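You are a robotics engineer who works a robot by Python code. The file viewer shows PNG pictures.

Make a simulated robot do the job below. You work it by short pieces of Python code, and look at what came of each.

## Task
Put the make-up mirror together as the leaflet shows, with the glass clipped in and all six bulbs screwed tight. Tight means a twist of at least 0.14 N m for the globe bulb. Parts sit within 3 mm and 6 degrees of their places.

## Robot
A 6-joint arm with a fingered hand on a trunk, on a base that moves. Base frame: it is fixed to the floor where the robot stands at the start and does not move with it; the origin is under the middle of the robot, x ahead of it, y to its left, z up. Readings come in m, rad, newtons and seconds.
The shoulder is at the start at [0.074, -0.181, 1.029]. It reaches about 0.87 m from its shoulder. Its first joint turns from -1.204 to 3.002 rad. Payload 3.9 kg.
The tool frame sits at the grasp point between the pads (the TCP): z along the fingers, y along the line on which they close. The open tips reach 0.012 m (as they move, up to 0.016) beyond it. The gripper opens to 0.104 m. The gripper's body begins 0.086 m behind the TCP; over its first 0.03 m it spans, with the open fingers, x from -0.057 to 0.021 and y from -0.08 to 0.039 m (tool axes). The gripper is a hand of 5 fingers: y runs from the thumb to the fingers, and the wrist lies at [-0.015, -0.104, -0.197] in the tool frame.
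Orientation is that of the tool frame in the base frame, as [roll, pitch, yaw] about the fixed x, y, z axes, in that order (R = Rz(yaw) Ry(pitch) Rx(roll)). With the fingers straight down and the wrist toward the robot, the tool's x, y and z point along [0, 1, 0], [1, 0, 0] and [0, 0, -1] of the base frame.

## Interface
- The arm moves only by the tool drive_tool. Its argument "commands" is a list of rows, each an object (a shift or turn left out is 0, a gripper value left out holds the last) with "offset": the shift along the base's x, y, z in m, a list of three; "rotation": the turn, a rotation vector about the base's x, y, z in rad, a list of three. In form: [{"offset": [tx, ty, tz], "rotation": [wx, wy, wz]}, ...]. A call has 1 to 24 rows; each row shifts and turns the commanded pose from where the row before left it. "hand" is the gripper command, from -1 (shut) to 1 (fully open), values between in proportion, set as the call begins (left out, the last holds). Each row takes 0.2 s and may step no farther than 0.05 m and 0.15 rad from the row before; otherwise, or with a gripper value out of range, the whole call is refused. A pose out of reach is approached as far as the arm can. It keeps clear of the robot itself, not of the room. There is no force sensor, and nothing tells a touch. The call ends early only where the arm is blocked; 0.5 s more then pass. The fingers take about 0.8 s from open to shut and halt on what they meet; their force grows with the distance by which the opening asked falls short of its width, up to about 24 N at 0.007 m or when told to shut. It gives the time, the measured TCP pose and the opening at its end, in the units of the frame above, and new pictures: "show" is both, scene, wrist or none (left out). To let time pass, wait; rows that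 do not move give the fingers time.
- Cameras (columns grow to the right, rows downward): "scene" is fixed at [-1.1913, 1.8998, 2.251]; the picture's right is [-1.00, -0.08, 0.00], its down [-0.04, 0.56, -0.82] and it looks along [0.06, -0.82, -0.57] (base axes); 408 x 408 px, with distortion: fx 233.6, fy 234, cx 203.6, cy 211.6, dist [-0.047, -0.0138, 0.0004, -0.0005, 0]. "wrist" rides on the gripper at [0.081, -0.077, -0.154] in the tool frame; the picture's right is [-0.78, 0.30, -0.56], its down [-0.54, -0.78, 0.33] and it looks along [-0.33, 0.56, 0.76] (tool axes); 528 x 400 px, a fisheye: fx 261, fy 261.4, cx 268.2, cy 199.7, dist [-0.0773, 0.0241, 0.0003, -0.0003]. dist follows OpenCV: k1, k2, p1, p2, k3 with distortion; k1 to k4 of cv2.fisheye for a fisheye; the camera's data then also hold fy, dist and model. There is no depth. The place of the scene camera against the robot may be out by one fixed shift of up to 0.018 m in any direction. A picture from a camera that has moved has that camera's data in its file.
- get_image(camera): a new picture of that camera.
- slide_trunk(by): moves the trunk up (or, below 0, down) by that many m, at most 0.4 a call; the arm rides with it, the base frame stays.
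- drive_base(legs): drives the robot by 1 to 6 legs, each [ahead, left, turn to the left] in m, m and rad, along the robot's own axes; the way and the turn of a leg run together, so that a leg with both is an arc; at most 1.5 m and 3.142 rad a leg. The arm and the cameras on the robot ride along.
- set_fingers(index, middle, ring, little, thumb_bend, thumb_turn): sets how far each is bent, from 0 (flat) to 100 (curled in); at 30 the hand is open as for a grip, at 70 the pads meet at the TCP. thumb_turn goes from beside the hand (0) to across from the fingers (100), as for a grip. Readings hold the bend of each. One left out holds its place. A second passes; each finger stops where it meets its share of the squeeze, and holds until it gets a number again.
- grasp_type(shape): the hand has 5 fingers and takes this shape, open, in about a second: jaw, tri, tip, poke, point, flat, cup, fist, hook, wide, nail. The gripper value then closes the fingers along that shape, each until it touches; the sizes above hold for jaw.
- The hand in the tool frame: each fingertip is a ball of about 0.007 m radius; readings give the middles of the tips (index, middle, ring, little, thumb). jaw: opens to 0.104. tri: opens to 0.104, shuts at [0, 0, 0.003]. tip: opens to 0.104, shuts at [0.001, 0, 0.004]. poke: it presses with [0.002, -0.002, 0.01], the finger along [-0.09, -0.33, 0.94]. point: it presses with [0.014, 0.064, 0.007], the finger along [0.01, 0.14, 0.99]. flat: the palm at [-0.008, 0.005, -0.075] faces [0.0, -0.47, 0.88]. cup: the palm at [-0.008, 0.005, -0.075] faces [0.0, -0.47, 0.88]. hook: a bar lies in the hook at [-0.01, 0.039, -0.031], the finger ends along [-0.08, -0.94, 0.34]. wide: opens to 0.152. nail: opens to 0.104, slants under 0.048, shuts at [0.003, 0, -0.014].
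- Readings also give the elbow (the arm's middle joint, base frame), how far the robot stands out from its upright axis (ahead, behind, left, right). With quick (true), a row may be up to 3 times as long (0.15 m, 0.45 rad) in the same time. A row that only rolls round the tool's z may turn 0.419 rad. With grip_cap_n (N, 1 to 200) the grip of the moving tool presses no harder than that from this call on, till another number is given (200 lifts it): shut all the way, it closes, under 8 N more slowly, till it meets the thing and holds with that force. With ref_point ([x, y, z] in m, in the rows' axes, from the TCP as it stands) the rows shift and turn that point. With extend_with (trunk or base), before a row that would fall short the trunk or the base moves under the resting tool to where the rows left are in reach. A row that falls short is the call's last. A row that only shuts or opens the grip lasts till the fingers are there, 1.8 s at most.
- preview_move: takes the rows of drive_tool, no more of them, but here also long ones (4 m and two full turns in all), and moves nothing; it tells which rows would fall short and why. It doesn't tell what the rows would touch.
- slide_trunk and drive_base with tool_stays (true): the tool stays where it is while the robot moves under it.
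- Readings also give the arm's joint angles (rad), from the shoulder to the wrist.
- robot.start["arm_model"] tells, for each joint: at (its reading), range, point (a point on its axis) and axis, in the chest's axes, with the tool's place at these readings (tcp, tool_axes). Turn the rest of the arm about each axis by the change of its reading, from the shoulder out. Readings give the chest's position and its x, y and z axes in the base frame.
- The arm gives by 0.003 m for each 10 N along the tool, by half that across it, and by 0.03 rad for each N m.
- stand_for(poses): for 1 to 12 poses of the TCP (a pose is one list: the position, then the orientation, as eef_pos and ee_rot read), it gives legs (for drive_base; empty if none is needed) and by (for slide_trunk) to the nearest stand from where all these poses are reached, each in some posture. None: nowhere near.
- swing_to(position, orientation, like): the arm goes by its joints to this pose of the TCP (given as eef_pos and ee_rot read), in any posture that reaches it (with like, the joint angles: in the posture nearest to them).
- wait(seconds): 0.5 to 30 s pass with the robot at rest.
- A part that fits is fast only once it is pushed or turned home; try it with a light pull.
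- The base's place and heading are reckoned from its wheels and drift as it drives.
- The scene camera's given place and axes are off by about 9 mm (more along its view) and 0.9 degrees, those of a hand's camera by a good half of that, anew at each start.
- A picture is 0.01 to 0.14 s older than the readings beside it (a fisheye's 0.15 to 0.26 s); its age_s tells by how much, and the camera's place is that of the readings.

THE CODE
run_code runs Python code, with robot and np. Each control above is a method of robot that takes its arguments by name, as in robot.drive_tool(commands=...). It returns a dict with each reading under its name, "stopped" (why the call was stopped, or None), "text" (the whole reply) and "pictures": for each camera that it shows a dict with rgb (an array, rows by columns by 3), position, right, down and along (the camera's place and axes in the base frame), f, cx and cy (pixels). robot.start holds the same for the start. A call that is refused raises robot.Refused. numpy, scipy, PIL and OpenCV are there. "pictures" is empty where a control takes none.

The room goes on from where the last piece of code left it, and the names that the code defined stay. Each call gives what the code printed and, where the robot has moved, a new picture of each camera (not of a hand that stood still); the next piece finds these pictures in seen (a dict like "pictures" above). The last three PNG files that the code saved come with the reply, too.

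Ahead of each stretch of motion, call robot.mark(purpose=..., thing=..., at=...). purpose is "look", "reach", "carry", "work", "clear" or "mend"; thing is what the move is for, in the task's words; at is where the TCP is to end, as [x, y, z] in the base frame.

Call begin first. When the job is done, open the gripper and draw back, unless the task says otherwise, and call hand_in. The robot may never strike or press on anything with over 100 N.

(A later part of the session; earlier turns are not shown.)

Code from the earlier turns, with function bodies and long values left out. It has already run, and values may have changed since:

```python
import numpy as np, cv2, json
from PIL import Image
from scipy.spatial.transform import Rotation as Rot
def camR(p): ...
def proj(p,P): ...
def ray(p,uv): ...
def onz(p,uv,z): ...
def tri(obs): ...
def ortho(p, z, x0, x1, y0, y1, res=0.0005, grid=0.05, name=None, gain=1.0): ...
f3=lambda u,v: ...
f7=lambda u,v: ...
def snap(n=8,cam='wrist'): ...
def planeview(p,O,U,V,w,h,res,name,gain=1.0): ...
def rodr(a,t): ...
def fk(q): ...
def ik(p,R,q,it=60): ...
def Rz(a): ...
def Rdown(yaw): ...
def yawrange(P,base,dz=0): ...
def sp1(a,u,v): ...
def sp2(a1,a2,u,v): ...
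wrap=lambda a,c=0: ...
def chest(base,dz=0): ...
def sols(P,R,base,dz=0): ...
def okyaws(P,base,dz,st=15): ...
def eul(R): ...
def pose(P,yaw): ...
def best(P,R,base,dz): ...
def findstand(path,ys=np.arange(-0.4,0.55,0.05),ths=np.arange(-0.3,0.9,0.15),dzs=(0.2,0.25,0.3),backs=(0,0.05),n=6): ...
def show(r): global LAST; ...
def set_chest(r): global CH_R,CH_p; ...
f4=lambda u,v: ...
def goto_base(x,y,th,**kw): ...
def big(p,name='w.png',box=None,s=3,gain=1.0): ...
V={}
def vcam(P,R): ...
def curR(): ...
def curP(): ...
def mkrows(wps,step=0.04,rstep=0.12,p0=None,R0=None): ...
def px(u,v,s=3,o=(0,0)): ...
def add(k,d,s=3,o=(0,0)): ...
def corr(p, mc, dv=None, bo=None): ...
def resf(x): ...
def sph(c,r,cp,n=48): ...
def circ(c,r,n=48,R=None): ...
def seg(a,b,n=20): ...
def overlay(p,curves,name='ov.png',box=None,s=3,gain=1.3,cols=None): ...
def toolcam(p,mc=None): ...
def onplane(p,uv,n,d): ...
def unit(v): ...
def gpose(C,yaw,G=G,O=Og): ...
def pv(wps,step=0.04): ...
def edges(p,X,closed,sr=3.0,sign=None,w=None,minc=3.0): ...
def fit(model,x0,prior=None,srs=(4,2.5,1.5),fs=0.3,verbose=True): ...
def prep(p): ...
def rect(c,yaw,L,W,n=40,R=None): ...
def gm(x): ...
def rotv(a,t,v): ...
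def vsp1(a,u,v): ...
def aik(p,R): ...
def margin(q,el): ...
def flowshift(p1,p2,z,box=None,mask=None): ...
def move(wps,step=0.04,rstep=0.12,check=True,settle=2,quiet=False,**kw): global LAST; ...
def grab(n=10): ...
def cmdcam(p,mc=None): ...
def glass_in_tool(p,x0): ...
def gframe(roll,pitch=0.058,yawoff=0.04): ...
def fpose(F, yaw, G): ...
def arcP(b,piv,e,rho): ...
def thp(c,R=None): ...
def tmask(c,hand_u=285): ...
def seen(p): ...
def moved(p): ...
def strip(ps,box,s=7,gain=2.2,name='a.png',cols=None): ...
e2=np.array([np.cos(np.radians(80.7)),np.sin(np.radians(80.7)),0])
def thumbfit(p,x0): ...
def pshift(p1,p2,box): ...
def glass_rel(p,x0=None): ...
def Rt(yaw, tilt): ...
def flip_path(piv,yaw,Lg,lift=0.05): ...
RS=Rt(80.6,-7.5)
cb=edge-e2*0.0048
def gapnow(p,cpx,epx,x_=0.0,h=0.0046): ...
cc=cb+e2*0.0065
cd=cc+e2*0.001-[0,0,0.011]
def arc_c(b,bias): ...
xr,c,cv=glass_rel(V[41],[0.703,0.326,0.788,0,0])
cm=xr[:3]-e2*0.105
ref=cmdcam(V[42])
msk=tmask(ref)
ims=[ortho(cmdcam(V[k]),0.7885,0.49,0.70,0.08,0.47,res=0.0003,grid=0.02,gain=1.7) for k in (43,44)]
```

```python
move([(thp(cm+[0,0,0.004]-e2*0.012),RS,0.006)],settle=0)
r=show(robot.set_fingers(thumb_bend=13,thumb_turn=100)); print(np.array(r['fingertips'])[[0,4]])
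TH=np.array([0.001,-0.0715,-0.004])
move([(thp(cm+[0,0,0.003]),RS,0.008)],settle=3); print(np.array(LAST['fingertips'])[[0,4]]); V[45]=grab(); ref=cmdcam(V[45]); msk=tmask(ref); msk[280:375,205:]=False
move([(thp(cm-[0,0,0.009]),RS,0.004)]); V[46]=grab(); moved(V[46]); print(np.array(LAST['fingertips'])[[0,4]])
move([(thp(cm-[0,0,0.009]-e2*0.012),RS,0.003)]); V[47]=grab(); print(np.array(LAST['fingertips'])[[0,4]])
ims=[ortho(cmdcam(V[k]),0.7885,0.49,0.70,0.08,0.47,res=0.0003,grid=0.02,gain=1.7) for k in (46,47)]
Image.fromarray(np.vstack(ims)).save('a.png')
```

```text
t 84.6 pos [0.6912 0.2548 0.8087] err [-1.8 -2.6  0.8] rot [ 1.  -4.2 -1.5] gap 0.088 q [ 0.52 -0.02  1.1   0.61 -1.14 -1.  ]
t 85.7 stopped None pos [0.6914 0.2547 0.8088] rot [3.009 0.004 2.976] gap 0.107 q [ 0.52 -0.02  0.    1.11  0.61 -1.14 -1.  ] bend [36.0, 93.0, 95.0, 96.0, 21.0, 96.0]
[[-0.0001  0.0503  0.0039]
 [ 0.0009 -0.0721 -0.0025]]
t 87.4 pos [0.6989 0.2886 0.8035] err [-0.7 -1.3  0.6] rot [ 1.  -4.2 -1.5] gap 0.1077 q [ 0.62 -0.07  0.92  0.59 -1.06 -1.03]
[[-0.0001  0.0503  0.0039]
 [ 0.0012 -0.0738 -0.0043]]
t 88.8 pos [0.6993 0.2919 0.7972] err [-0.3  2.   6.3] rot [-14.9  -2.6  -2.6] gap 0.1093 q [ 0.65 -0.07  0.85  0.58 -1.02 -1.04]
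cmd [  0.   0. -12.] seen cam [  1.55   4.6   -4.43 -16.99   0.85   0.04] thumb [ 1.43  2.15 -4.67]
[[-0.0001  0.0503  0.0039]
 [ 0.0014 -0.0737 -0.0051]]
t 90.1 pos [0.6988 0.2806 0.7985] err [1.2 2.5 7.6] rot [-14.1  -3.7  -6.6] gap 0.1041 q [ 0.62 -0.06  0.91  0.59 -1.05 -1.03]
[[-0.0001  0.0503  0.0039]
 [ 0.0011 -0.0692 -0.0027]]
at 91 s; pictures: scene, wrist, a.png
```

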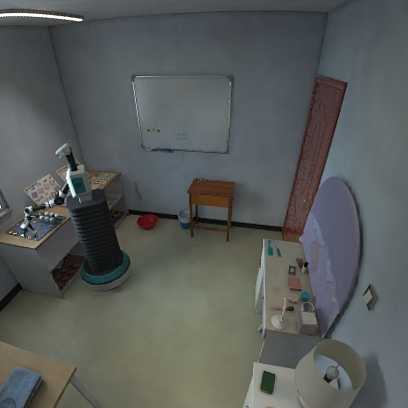

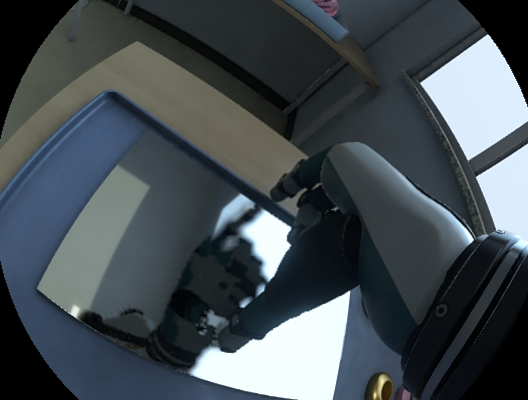

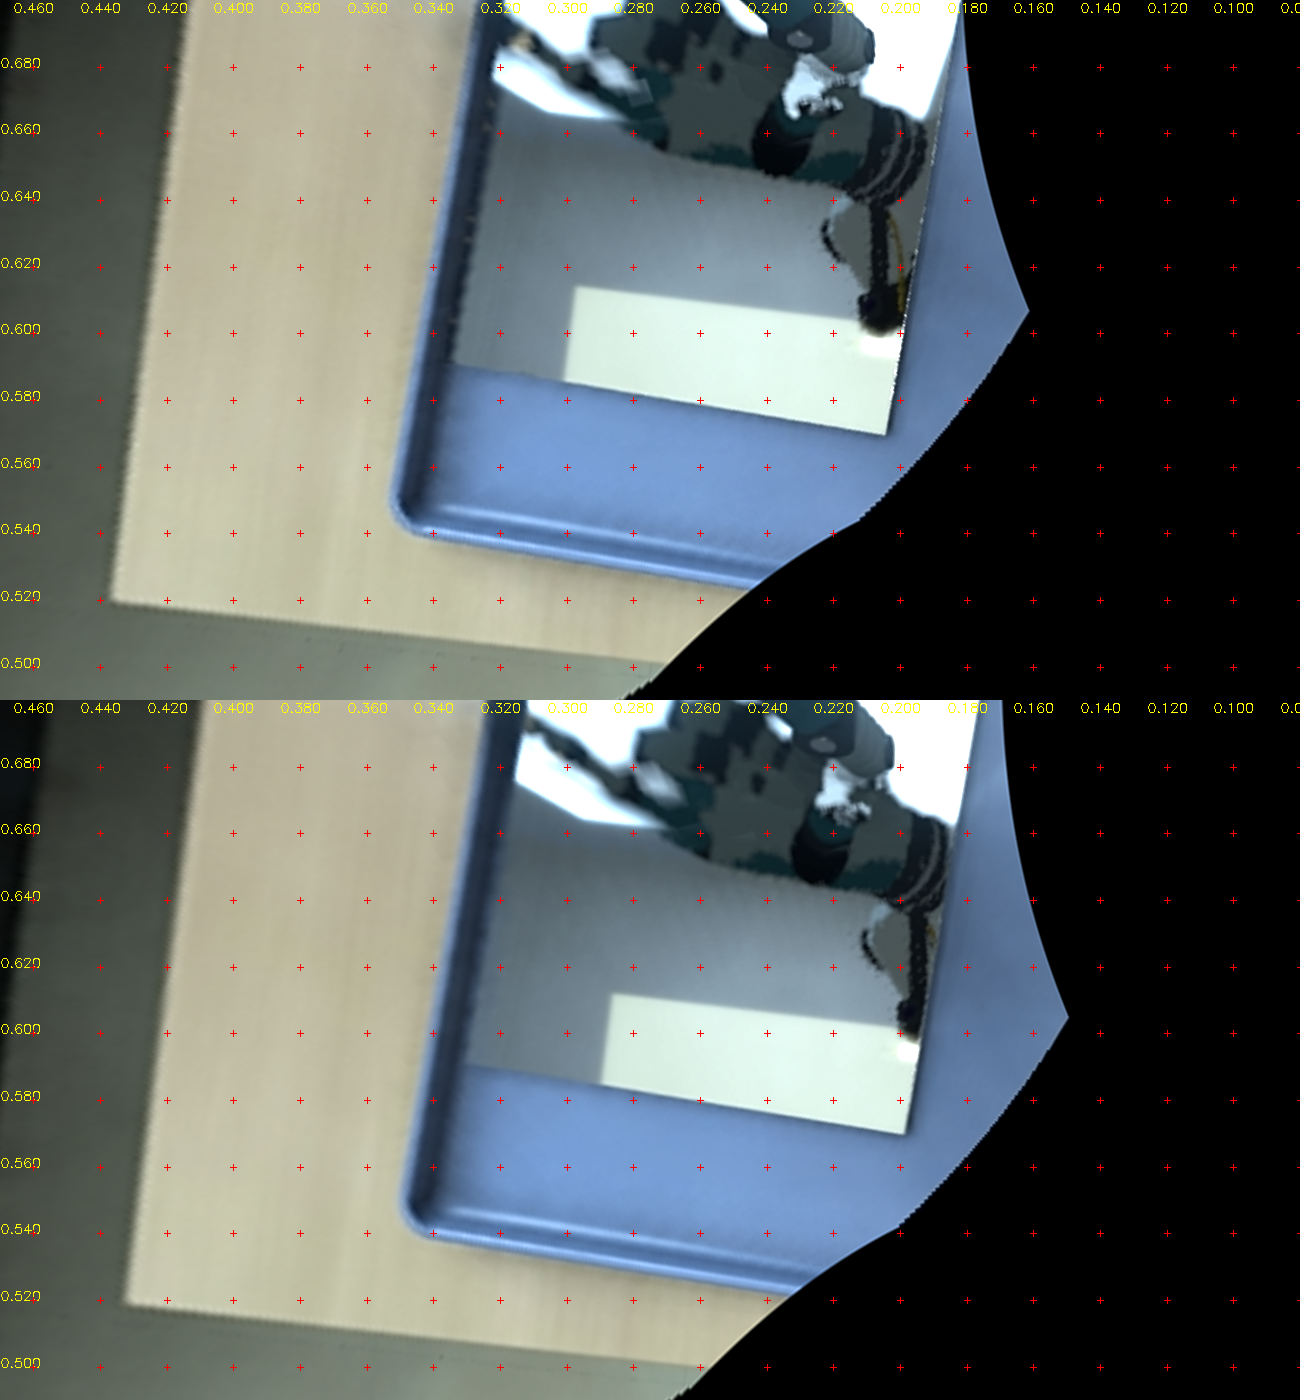

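```python
move([(thp(cm-[0,0,0.009]-e2*0.029),RS,0.004)],settle=1)
move([(thp(cm+[0,0,0.003]-e2*0.024),RS,0.005),(thp(cm+[0,0,0.03]-e2*0.04),RS,0.012)]); V[48]=grab()
cs=[cmdcam(V[48])]
xg3=fit(gm,[0.688,0.238,0.7895,np.radians(-9.7),0.228,0.138],prior=lambda x:(x[4:6]-[0.228,0.138])/0.0001,srs=(8,4,2,1.5)); print(xg3,np.degrees(xg3[3]))
im=ortho(cs[0],xg3[2],0.52,0.86,0.08,0.38,res=0.0003,grid=0.02,name='o.png',gain=1.7)
overlay(cs[0],rect(xg3[:3],xg3[3],xg3[4],xg3[5],80))
```

```text
t 92.0 pos [0.6962 0.2622 0.7997] err [1.3 0.9 8.8] rot [-12.8  -8.   -2.6] gap 0.1033 q [ 0.57 -0.03  1.    0.6  -1.09 -1.03]
t 93.7 pos [0.6914 0.2482 0.8305] err [-1.7 -2.3  0.6] rot [ 1.3 -2.3 -1.5] gap 0.101 q [ 0.5  -0.01  1.21  0.6  -1.21 -0.96]
fit n 114 med px 0.124 inl 1.0
[ 0.6938  0.2338  0.7903 -0.1703  0.2279  0.1382] -9.759421055518024
at 94 s; pictures: scene, wrist, o.png, ov.png
```

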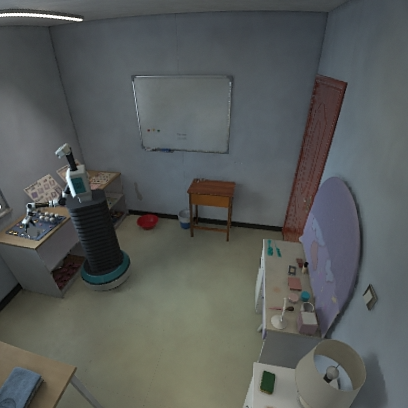

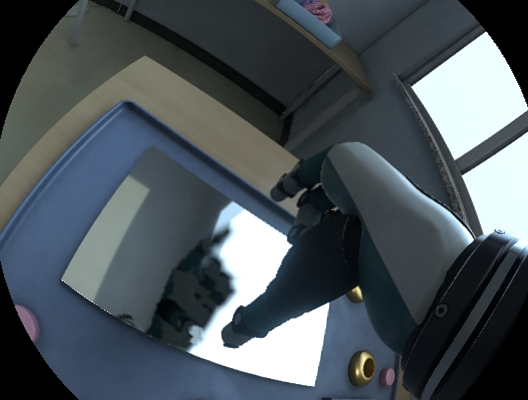

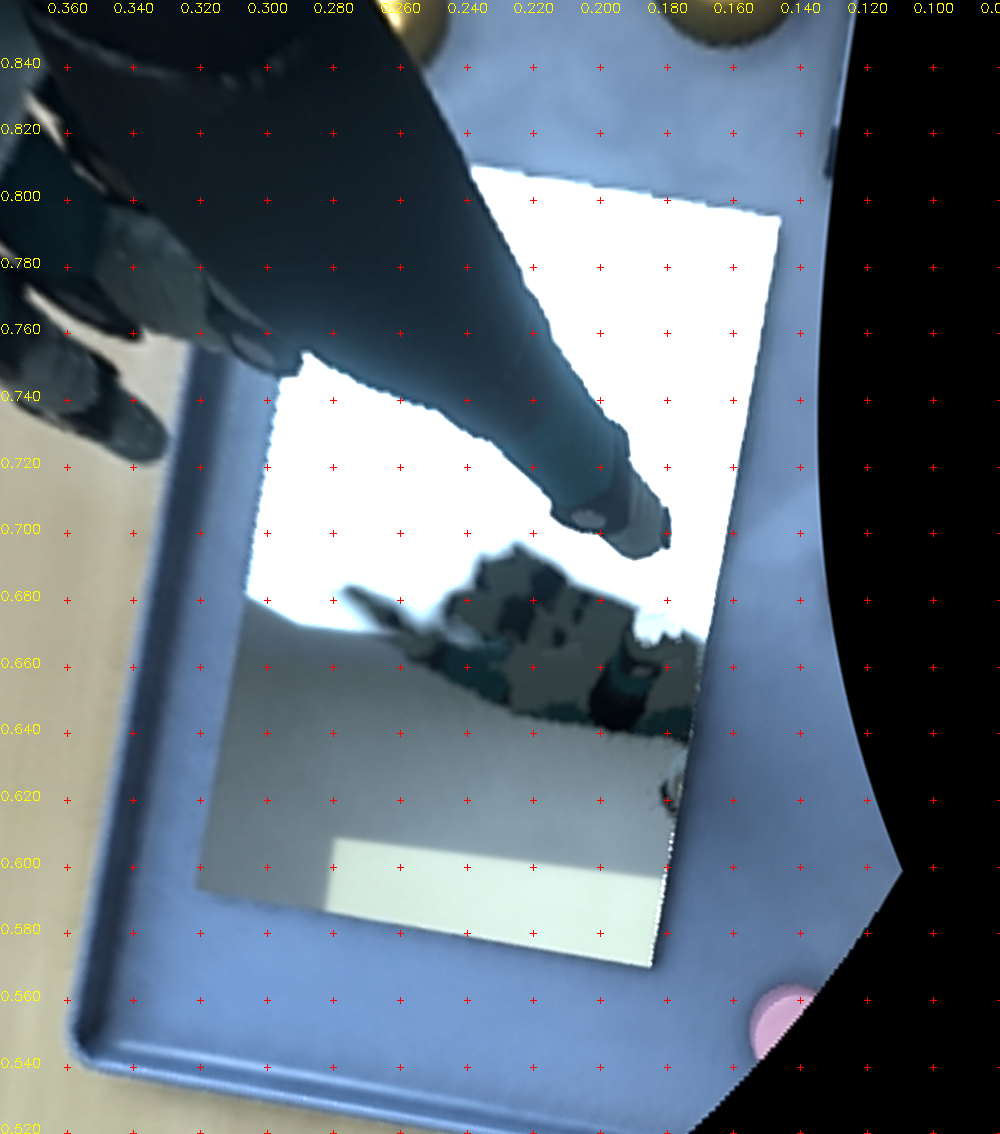

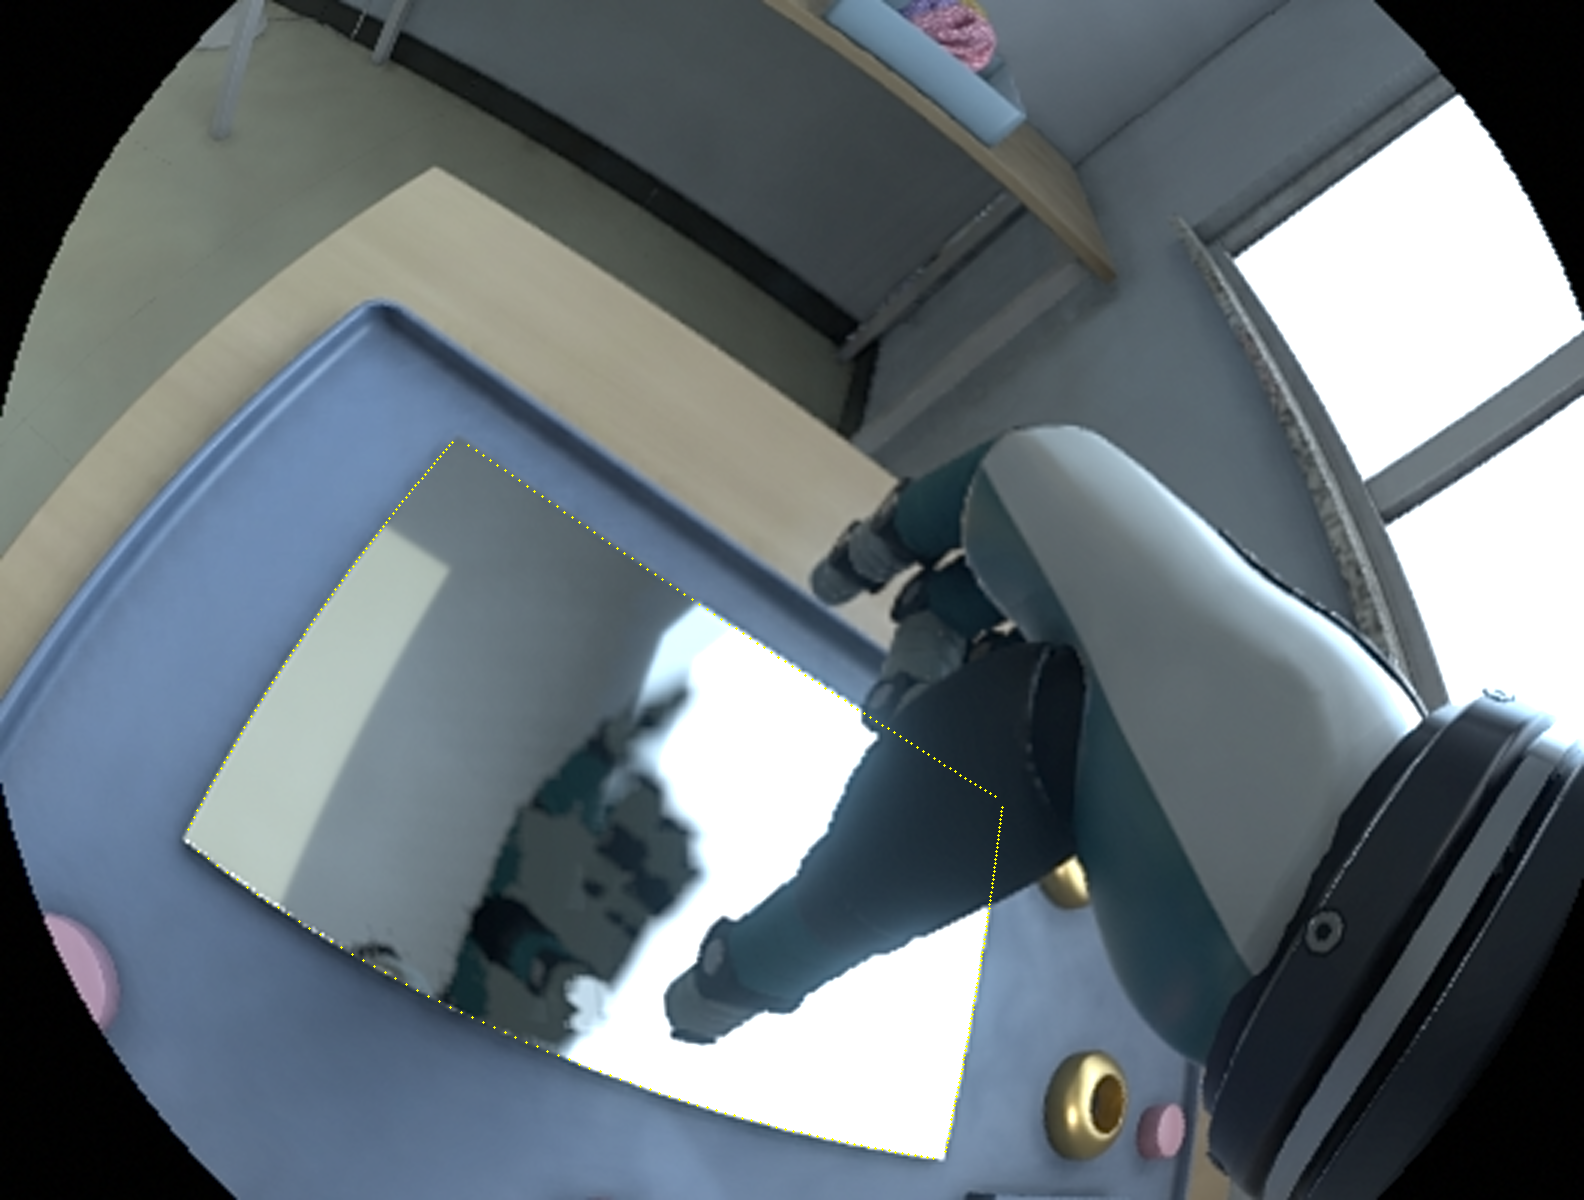

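```python
ims=[]
for k in (8,19,4):
    tc=prep(toolcam(V[k])); t0=np.array([0.0057,0.0819,-0.0144]) if k!=4 else np.array([0.006,0.059,0.003])
    cur=[sph(t0,0.0063,tc['position'])]; cols=[(255,255,0)]
    for s_,col in zip((-15,0,15,30),[(255,0,0),(0,255,0),(0,0,255),(255,0,255)]):
        d=np.array([0,np.sin(np.radians(s_)),np.cos(np.radians(s_))]); cur.append(seg(t0-d*0.012+[0.007,0,0],t0-d*0.022+[0.007,0,0],6)); cols.append(col)
    b=(283,120,333,175) if k!=4 else (262,145,312,200)
    ims.append(overlay(tc,cur,None,b,11,2.2,cols))
Image.fromarray(np.hstack(ims)).save('a.png')
```

```text
at 94 s; pictures: a.png
```

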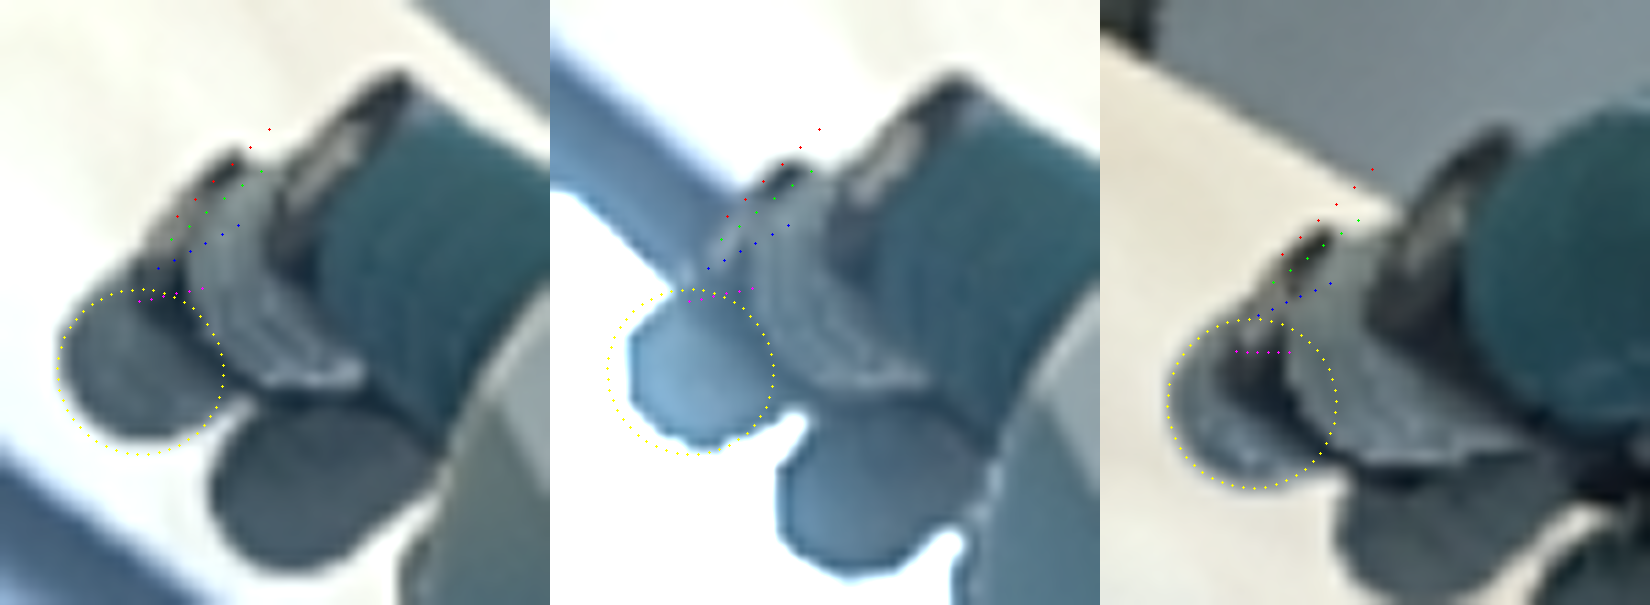

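```python
robot.mark(purpose='reach',thing='glass',at=[0.694,0.228,0.785])
r=show(robot.set_fingers(index=14,ring=15,thumb_bend=8,thumb_turn=100))
move([((0.692,0.228,0.822),Rt(80.2,3),0.003)],settle=4); print(np.array(LAST['fingertips']),LAST['bend'])
V[49]=grab(); tc=prep(toolcam(V[49])); overlay(tc,[sph(t,0.0063,tc['position']) for t in V[49]['tips']],box=(260,110,370,220),s=10,gain=2)
```

```text
t 95.0 stopped None pos [0.6917 0.2482 0.8306] rot [3.009 0.    2.977] gap 0.1415 q [ 0.5  -0.01  0.    1.21  0.6  -1.21 -0.96] bend [13.0, 93.0, 79.0, 96.0, 10.0, 96.0]
t 98.0 pos [0.6918 0.2273 0.8228] err [-0.2 -0.7  0.8] rot [ 2.  -4.4 -0.5] gap 0.1415 q [ 0.54 -0.04  1.16  0.42 -1.3  -0.9 ]
[[ 0.0085  0.0816 -0.0089]
 [-0.0091 -0.0046 -0.0472]
 [-0.0293  0.0668 -0.0053]
 [-0.0363 -0.0077 -0.061 ]
 [ 0.0008 -0.0761 -0.0056]] [14.0, 93.0, 25.0, 96.0, 10.0, 96.0]
at 98 s; pictures: scene, wrist, ov.png
```

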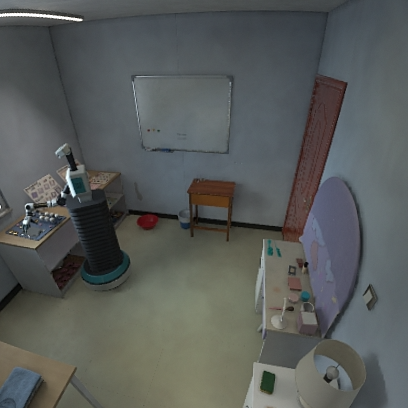

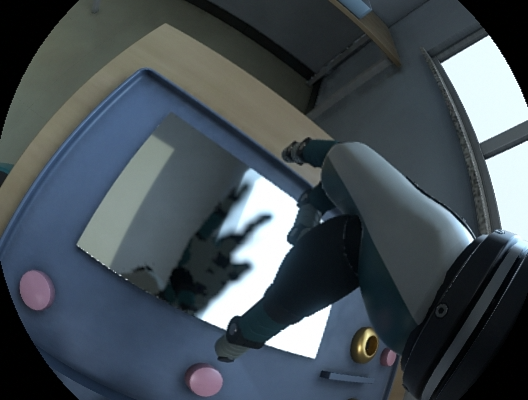

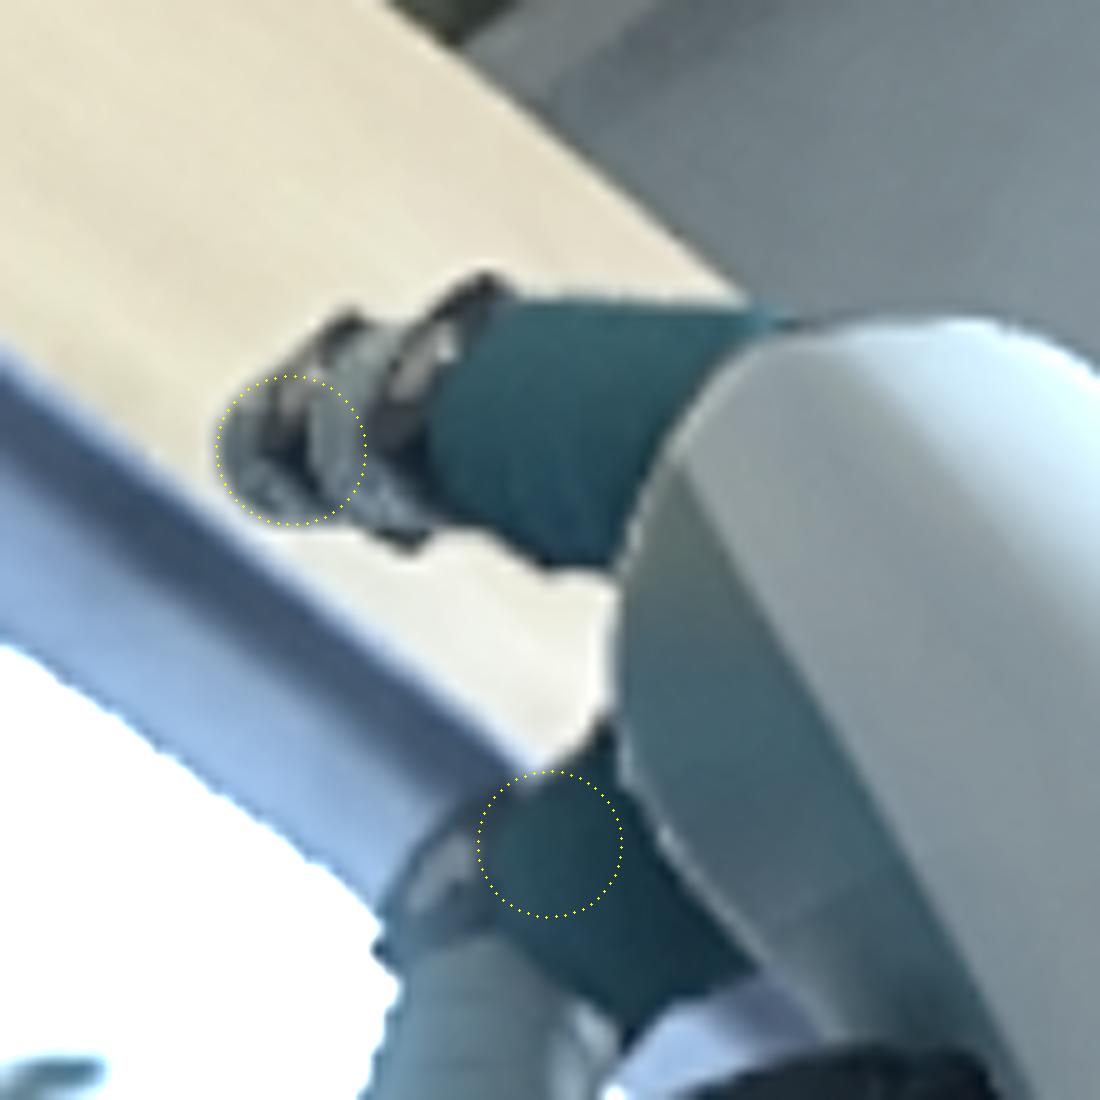

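```python
r=show(robot.set_fingers(index=16,ring=15,thumb_bend=4,thumb_turn=100)); print(np.array(r['fingertips'])[[0,2,4]])
r=show(robot.wait(seconds=0.5)); print(np.array(r['fingertips'])[[0,2,4]])
V[50]=grab(); cs=[cmdcam(V[50])]
xg3=fit(gm,xg3,prior=lambda x:(x[4:6]-[0.228,0.138])/0.0001,srs=(4,2,1.5)); print(xg3,np.degrees(xg3[3]))
```

```text
t 98.9 stopped None pos [0.6918 0.2272 0.8229] rot [-3.092  0.004  2.97 ] gap 0.1407 q [ 0.54 -0.04  0.    1.16  0.42 -1.3  -0.9 ] bend [15.0, 93.0, 15.0, 96.0, 0.0, 96.0]
[[ 0.0092  0.0784 -0.0073]
 [-0.0299  0.0797 -0.0087]
 [ 0.0022 -0.0777 -0.0079]]
t 99.4 stopped None pos [0.6918 0.2273 0.8229] rot [-3.092  0.004  2.97 ] gap 0.1407 q [ 0.54 -0.04  0.    1.16  0.42 -1.3  -0.9 ] bend [15.0, 93.0, 15.0, 96.0, 0.0, 96.0]
[[ 0.0092  0.0784 -0.0073]
 [-0.0299  0.0797 -0.0087]
 [ 0.0022 -0.0777 -0.0079]]
fit n 99 med px 0.13 inl 0.93
[ 0.6928  0.2339  0.7899 -0.1717  0.2279  0.1382] -9.838295217297864
at 99 s; pictures: scene, wrist
```

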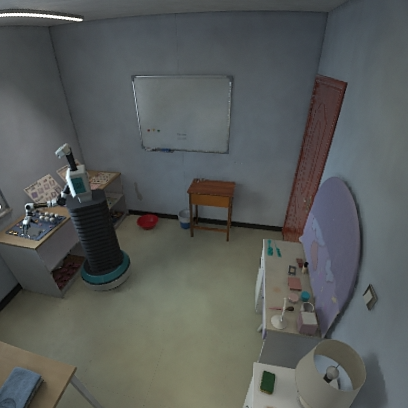

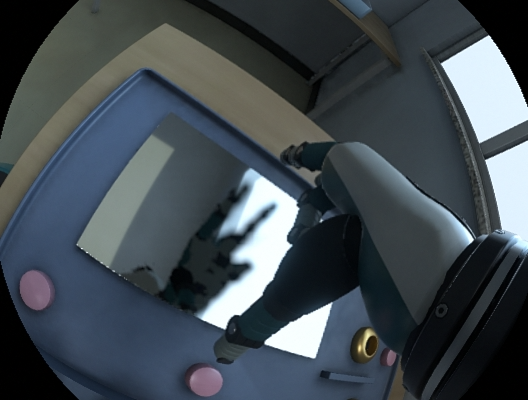

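```python
G=gframe(0.045,pitch=-0.033,yawoff=0.028); TI=np.array([0.009,0.0786,-0.0074]); TRg=np.array([-0.030,0.0797,-0.0087])
print((np.array([TI,TRg,[0.0015,-0.078,-0.008]])-TI)@G)
FM=TI+G@np.array([-0.0055,0,0])
yawg=90+np.degrees(xg3[3]); ey=np.array([np.cos(np.radians(yawg)),np.sin(np.radians(yawg)),0])
F=xg3[:3]+ey*(0.069+0.008); F[2]=0.7893
P,R=fpose(F,yawg,G); print(P,(np.array([0.0015,-0.078,-0.008])@R.T+P-xg3[:3])@Rz(np.radians(yawg)))
move([(P+[0,0,0.004],R,0.008)]); V[51]=grab(); ref=cmdcam(V[51]); msk=tmask(ref); msk[280:375,205:]=False
def gtool(p,x0):
    tc=prep(toolcam(p))
    def m(x): return [(tc,X,False,dict(minc=8)) for X in rect(FM+G@x[:3],0,0.228,0.138,R=G@Rot.from_rotvec(x[3:6]).as_matrix())]
    x=fit(m,x0,prior=lambda x:x[3:5]/0.03,srs=(5,3,1.5)); print('glass centre from finger ref (mm)',(x[:3]*1000).round(1),'rot',x[3:].round(3)); return x,[X for _,X,_,_ in m(x)],tc
x,cv,tc=gtool(V[51],[0,-0.077,0.004,0,0,0])
overlay(tc,cv+[sph(t,0.0065,tc['position']) for t in V[51]['tips'][[0,2,4]]],box=(180,100,380,390),s=5)
```

```text
[[ 0.      0.      0.    ]
 [-0.039   0.      0.    ]
 [-0.0031 -0.1566 -0.0074]]
[0.6935 0.2316 0.7851] [-0.0796  0.0024  0.0067]
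t 100.9 pos [0.6938 0.2299 0.7899] err [ 0.3 -1.7  0.8] rot [-3.4 -3.4  3.7] gap 0.1407 q [ 0.58 -0.04  0.98  0.45 -1.19 -0.92]
fit n 113 med px 0.118 inl 0.88
glass centre from finger ref (mm) [ -0.4 -77.3   2.7] rot [-0.011  0.003  0.003]
at 101 s; pictures: scene, wrist, ov.png
```

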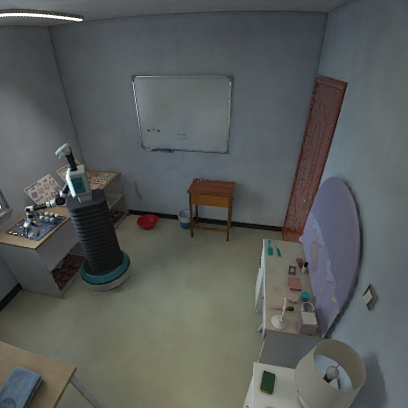

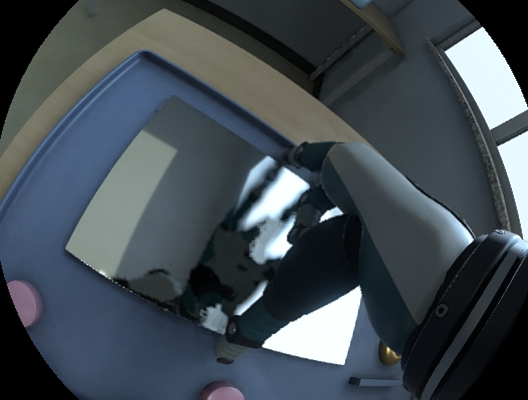

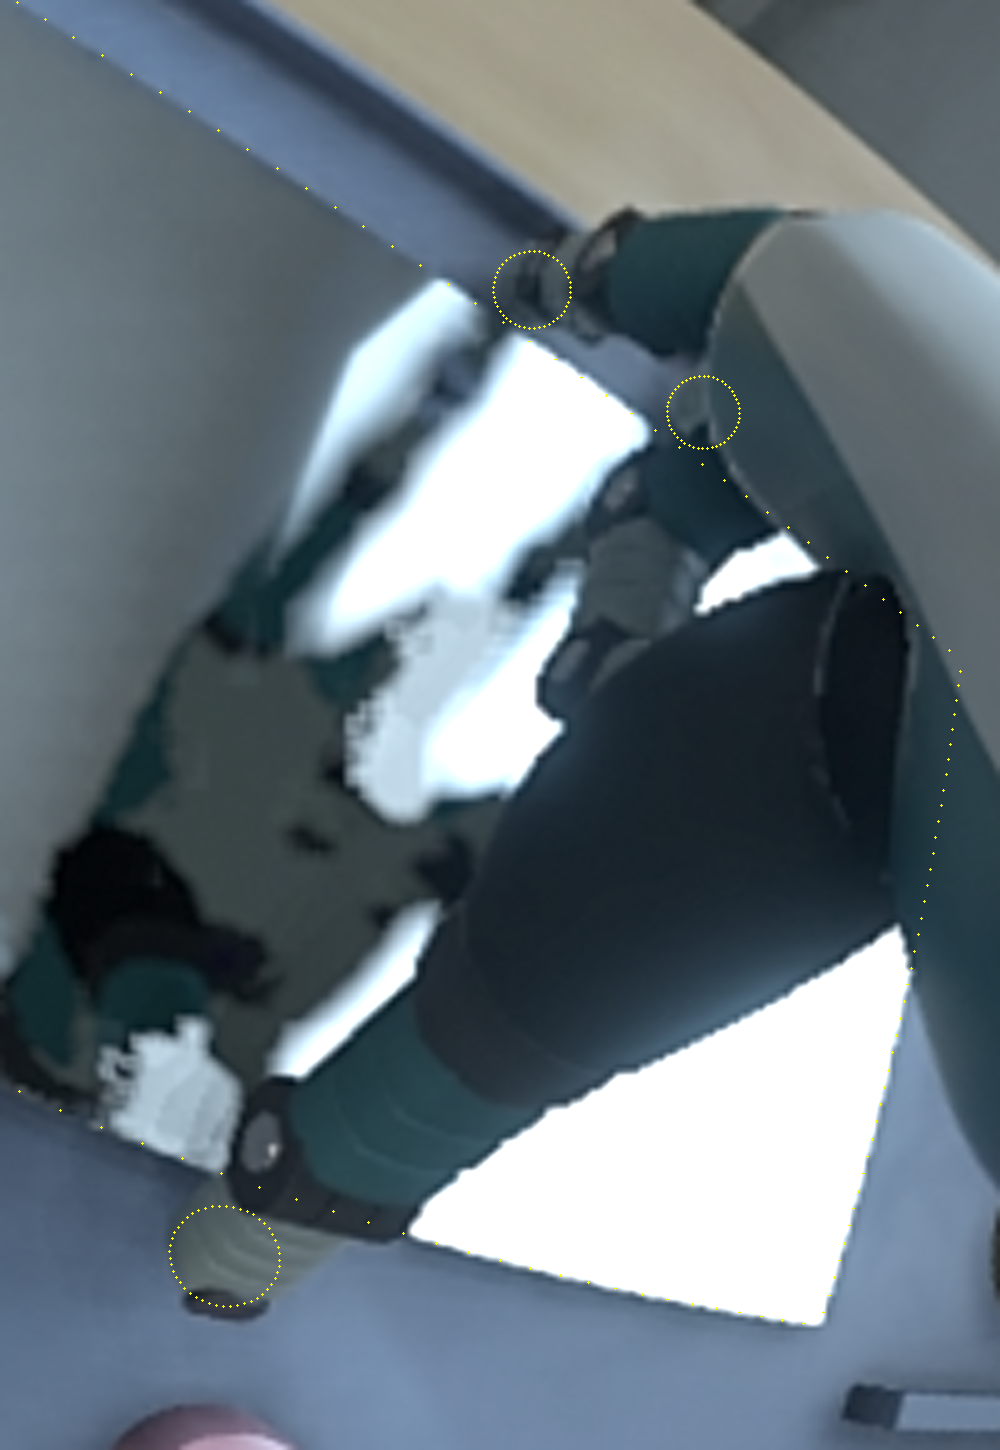

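```python
def moved2(p,pts,z=0.786):
    c=cmdcam(p); s=flowshift(ref,c,z,mask=msk)
    print('cmd',np.round(1000*(c['position']-ref['position']),2),'rot',np.round(1000*s[3:6],1),'pts',[np.round(1000*(s[:3]+np.cross(s[3:6],ref['cp']+ref['cR']@t-ref['position'])),2) for t in pts])
TT=np.array([0.0015,-0.078,-0.008])
for k,dz in ((52,-0.003),(53,-0.008)):
    move([(P+[0,0,dz],R,0.004)]); V[k]=grab(); moved2(V[k],[TI,TRg,TT]); print(np.array(LAST['fingertips'])[[0,2,4]].tolist())
x,cv,tc=gtool(V[53],[0,-0.077,0.0,0,0,0])
overlay(tc,cv+[sph(t,0.0065,tc['position']) for t in V[53]['tips'][[0,2,4]]],box=(180,100,380,390),s=5)
```

```text
t 102.4 pos [0.6936 0.2314 0.7853] err [ 0.1 -0.2  3.2] rot [ 9.4 -5.9  1.3] gap 0.139 q [ 0.58 -0.03  0.96  0.47 -1.16 -0.94]
cmd [ 0.  0. -7.] rot [13.3 -7.  -0.2] pts [array([-0.05,  0.83, -3.17]), array([-0.05,  0.82, -2.99]), array([-0.14,  0.73, -5.39])]
[[0.0076, 0.0774, -0.0063], [-0.0304, 0.0794, -0.0079], [0.0022, -0.0777, -0.0079]]
t 103.8 pos [0.694  0.2302 0.7818] err [ 0.5 -1.4  4.7] rot [ 6.  -7.3  1.4] gap 0.1456 q [ 0.58 -0.03  0.95  0.47 -1.15 -0.94]
cmd [  0.   0. -12.] rot [10.6 -6.  -0.1] pts [array([-0.23, -0.75, -6.16]), array([-0.23, -0.76, -6.  ]), array([-0.3 , -0.83, -7.95])]
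[[0.0085, 0.0854, -0.0125], [-0.0313, 0.0808, -0.0092], [0.0, -0.0751, -0.0063]]
fit n 99 med px 0.094 inl 0.95
glass centre from finger ref (mm) [ -0.6 -76.8  -3.9] rot [0.003 0.01  0.001]
at 104 s; pictures: scene, wrist, ov.png
```

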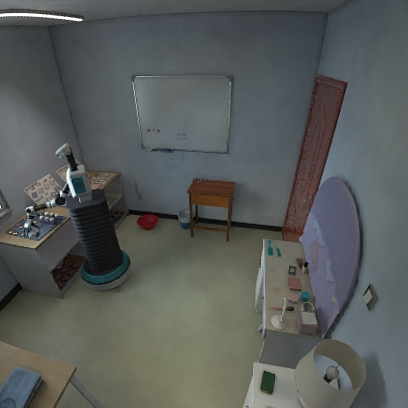

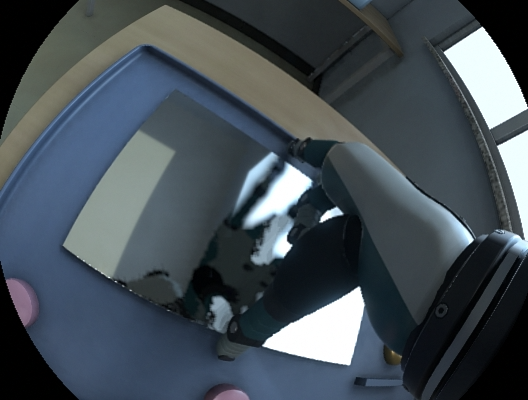

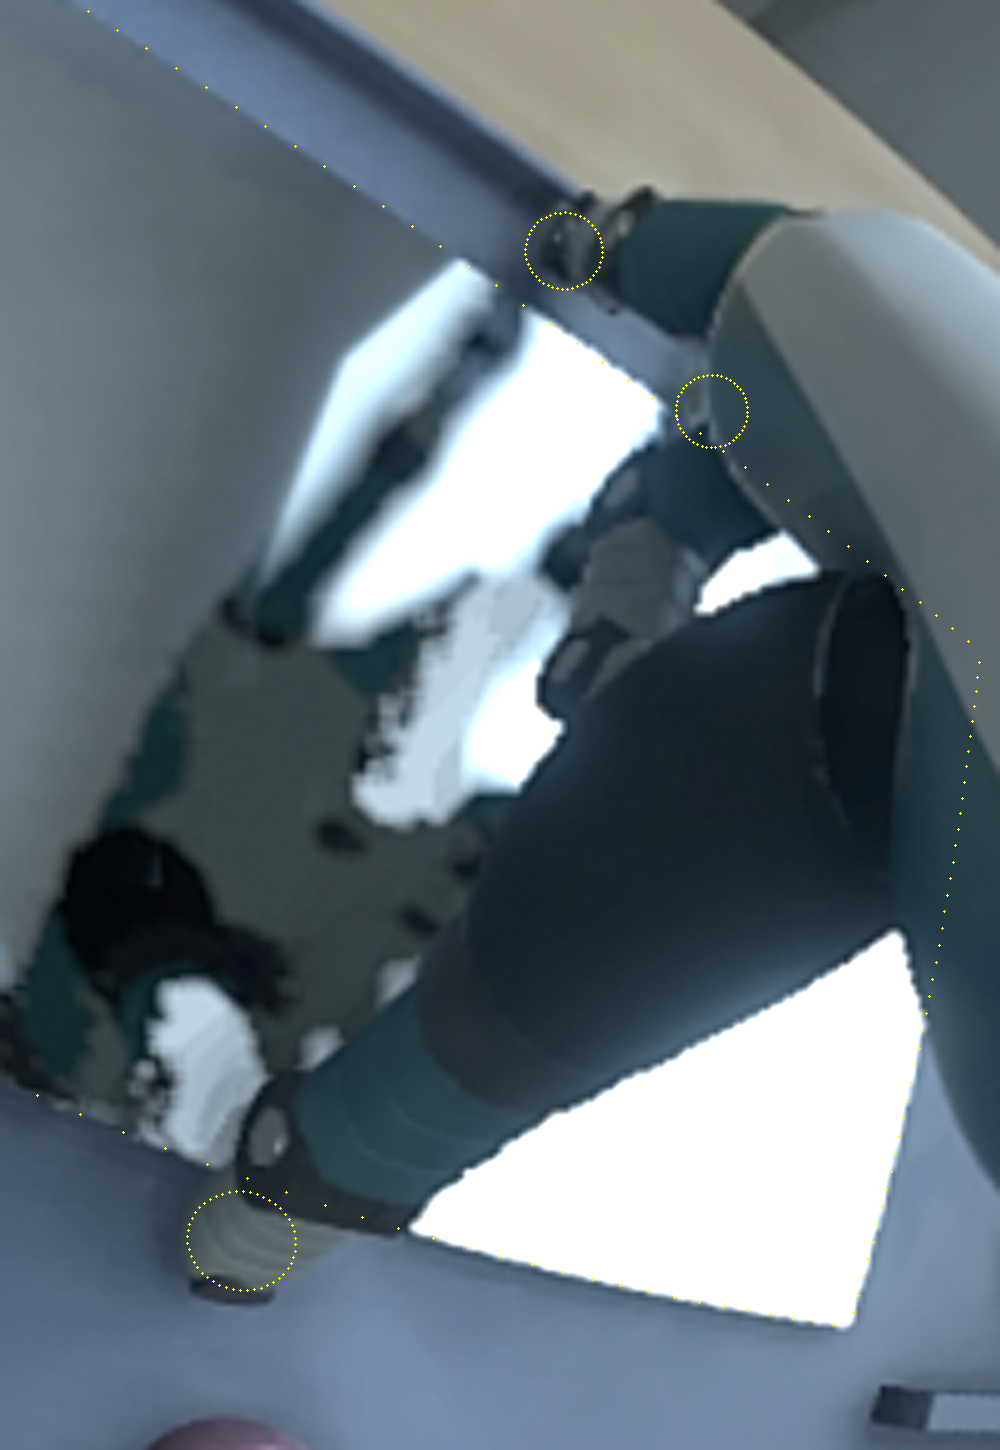

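```python
move([(P+[0,0,0.004],R,0.006)],settle=0)
r=show(robot.set_fingers(index=16,ring=15,thumb_bend=6,thumb_turn=100)); print(np.array(r['fingertips'])[[0,2,4]].tolist())
G=gframe(0.02,pitch=-0.033,yawoff=0.028); P,R=fpose(F,yawg,G)
move([(P+[0,0,-0.0005],R,0.003)]); V[54]=grab(); moved2(V[54],[TI,TRg,TT]); print(np.array(LAST['fingertips'])[[0,2,4]].tolist())
r=show(robot.set_fingers(index=24,ring=24,thumb_bend=28,thumb_turn=100)); print(np.array(r['fingertips'])[[0,2,4]].tolist())
r=show(robot.wait(seconds=0.5)); print(np.array(r['fingertips'])[[0,2,4]].tolist())
V[55]=grab(); moved2(V[55],np.array(r['fingertips'])[[0,2,4]])
x,cv,tc=gtool(V[55],[0,-0.077,0.0,0,0,0])
overlay(tc,cv+[sph(t,0.0065,tc['position']) for t in V[55]['tips'][[0,2,4]]],box=(180,100,380,390),s=5)
```

```text
t 104.7 pos [0.6927 0.2297 0.7886] err [-0.8 -1.9 -0.5] rot [-3.7 -0.2  3.7] gap 0.1453 q [ 0.58 -0.03  0.98  0.46 -1.19 -0.92]
t 105.6 stopped None pos [0.6932 0.2294 0.7887] rot [-3.095 -0.036  2.942] gap 0.1403 q [ 0.58 -0.03  0.    0.98  0.46 -1.19 -0.92] bend [16.0, 93.0, 16.0, 96.0, 9.0, 96.0]
[[0.0083, 0.0783, -0.0076], [-0.0304, 0.0795, -0.01], [0.001, -0.0767, -0.0061]]
t 107.1 pos [0.6938 0.2307 0.7844] err [ 0.3 -1.1  1.7] rot [ 0.8 -3.2  1.7] gap 0.1361 q [ 0.57 -0.02  0.97  0.5  -1.16 -0.95]
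cmd [-0.74 -3.68 -8.22] rot [36.2 -7.  -1.2] pts [array([ 0.22,  0.53, -1.91]), array([ 0.21,  0.49, -1.89]), array([-0.02,  0.3 , -7.68])]
[[0.0095, 0.0769, -0.0051], [-0.0301, 0.0808, -0.0088], [0.0019, -0.0734, -0.0059]]
t 108.2 stopped None pos [0.6937 0.2318 0.7862] rot [-3.125 -0.029  2.945] gap 0.1337 q [ 0.57 -0.02  0.    0.97  0.49 -1.16 -0.95] bend [18.0, 93.0, 19.0, 96.0, 16.0, 96.0]
[[0.0067, 0.0758, -0.0047], [-0.0286, 0.0751, -0.0065], [0.0012, -0.0737, -0.004]]
t 108.7 stopped None pos [0.6936 0.2317 0.7862] rot [-3.125 -0.029  2.944] gap 0.1337 q [ 0.57 -0.02  0.    0.98  0.5  -1.16 -0.95] bend [18.0, 93.0, 19.0, 96.0, 15.0, 96.0]
[[0.0067, 0.0758, -0.0047], [-0.0286, 0.0751, -0.0065], [0.0012, -0.0737, -0.004]]
cmd [-0.74 -3.68 -8.22] rot [33.1 -8.3  1.9] pts [array([ 0.03,  1.28, -0.46]), array([ 0.04,  1.32, -0.43]), array([ 0.26,  1.04, -5.55])]
fit n 116 med px 0.116 inl 0.89
glass centre from finger ref (mm) [ -0.5 -79.    2.1] rot [-0.002  0.006  0.004]
at 109 s; pictures: scene, wrist, ov.png
```

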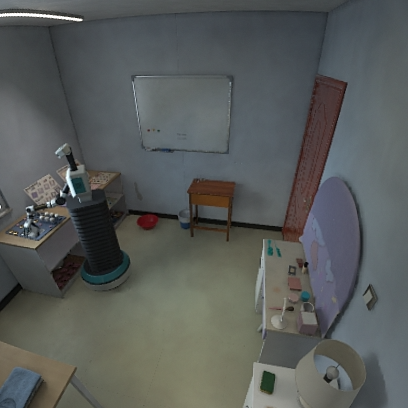

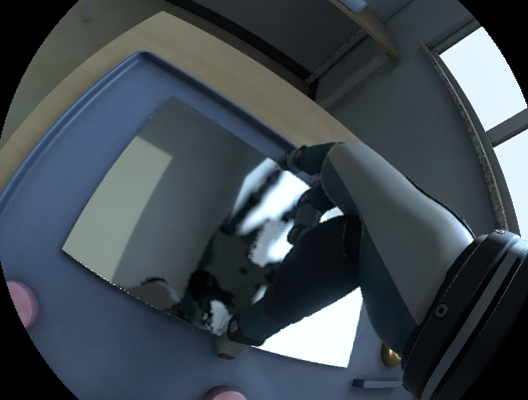

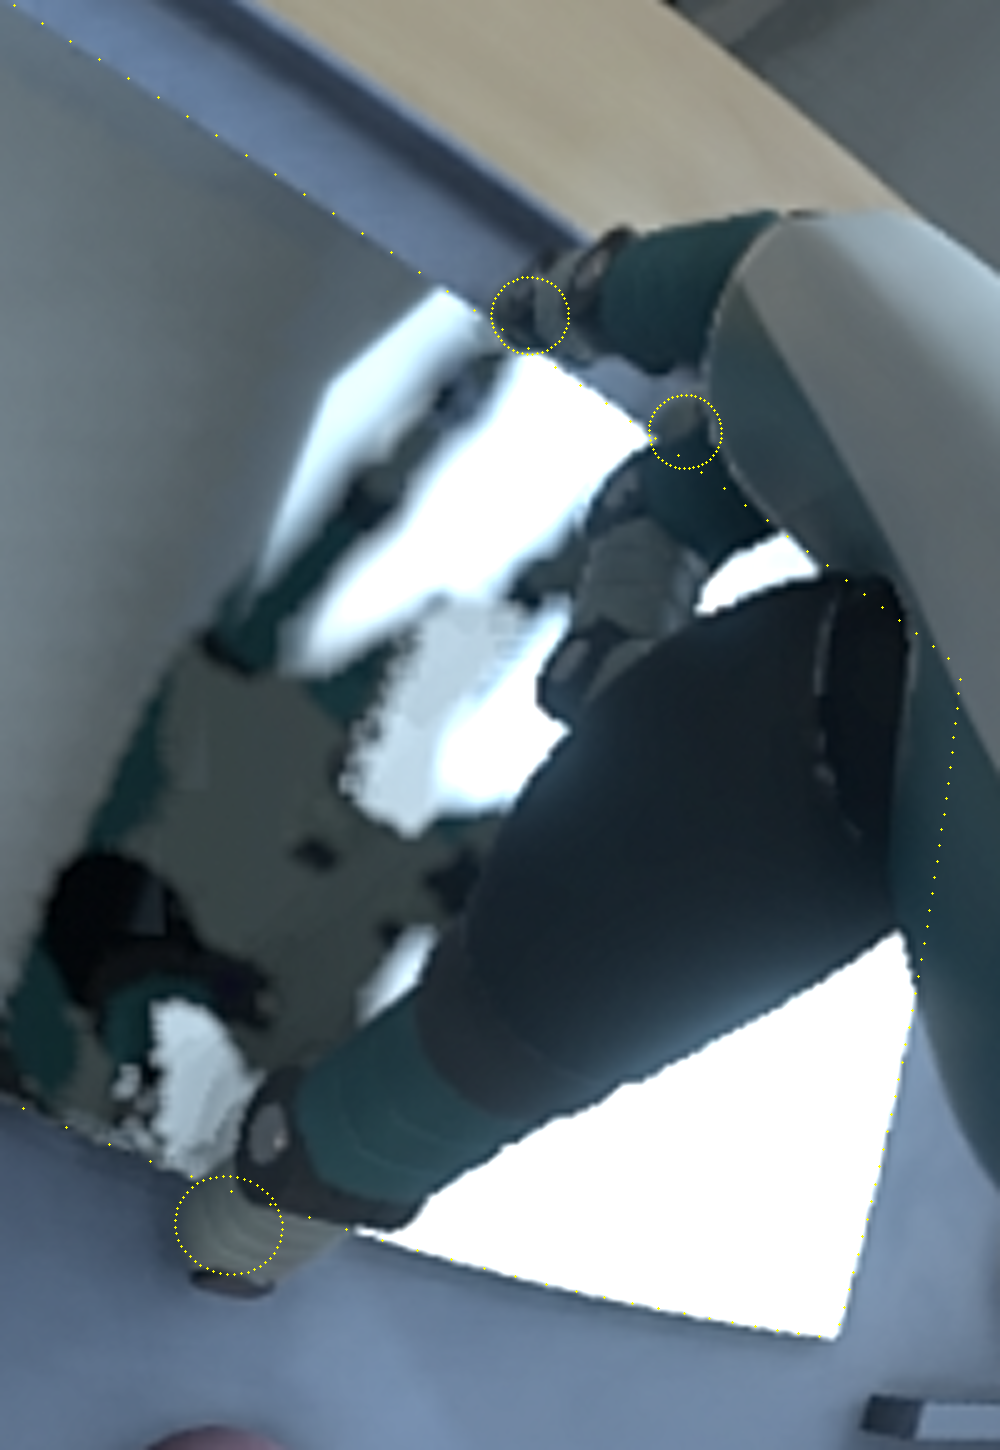

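```python
robot.mark(purpose='carry',thing='glass',at=[0.615,-0.385,0.80])
move([(P+[0,0,0.005],R,0.002),(P+[0,0,0.015],R,0.005)]); print(np.array(LAST['fingertips'])[[0,2,4]].tolist())
V[56]=grab()
x,cv,tc=gtool(V[56],[0,-0.079,0.003,0,0,0])
overlay(tc,cv+[sph(t,0.0065,tc['position']) for t in V[56]['tips'][[0,2,4]]],box=(40,50,380,390),s=4)
```

```text
t 110.2 pos [0.6941 0.229  0.7981] err [ 0.6 -2.8 -0.1] rot [-0.8 -0.8  0.8] gap 0.1068 q [ 0.56 -0.02  1.04  0.48 -1.21 -0.92]
[[0.006, 0.0625, 0.0014], [-0.0296, 0.0665, -0.0025], [0.0002, -0.0582, 0.0024]]
fit n 72 med px 0.122 inl 0.92
glass centre from finger ref (mm) [ -1.9 -80.8   4.3] rot [-0.004 -0.021  0.012]
at 110 s; pictures: scene, wrist, ov.png
```

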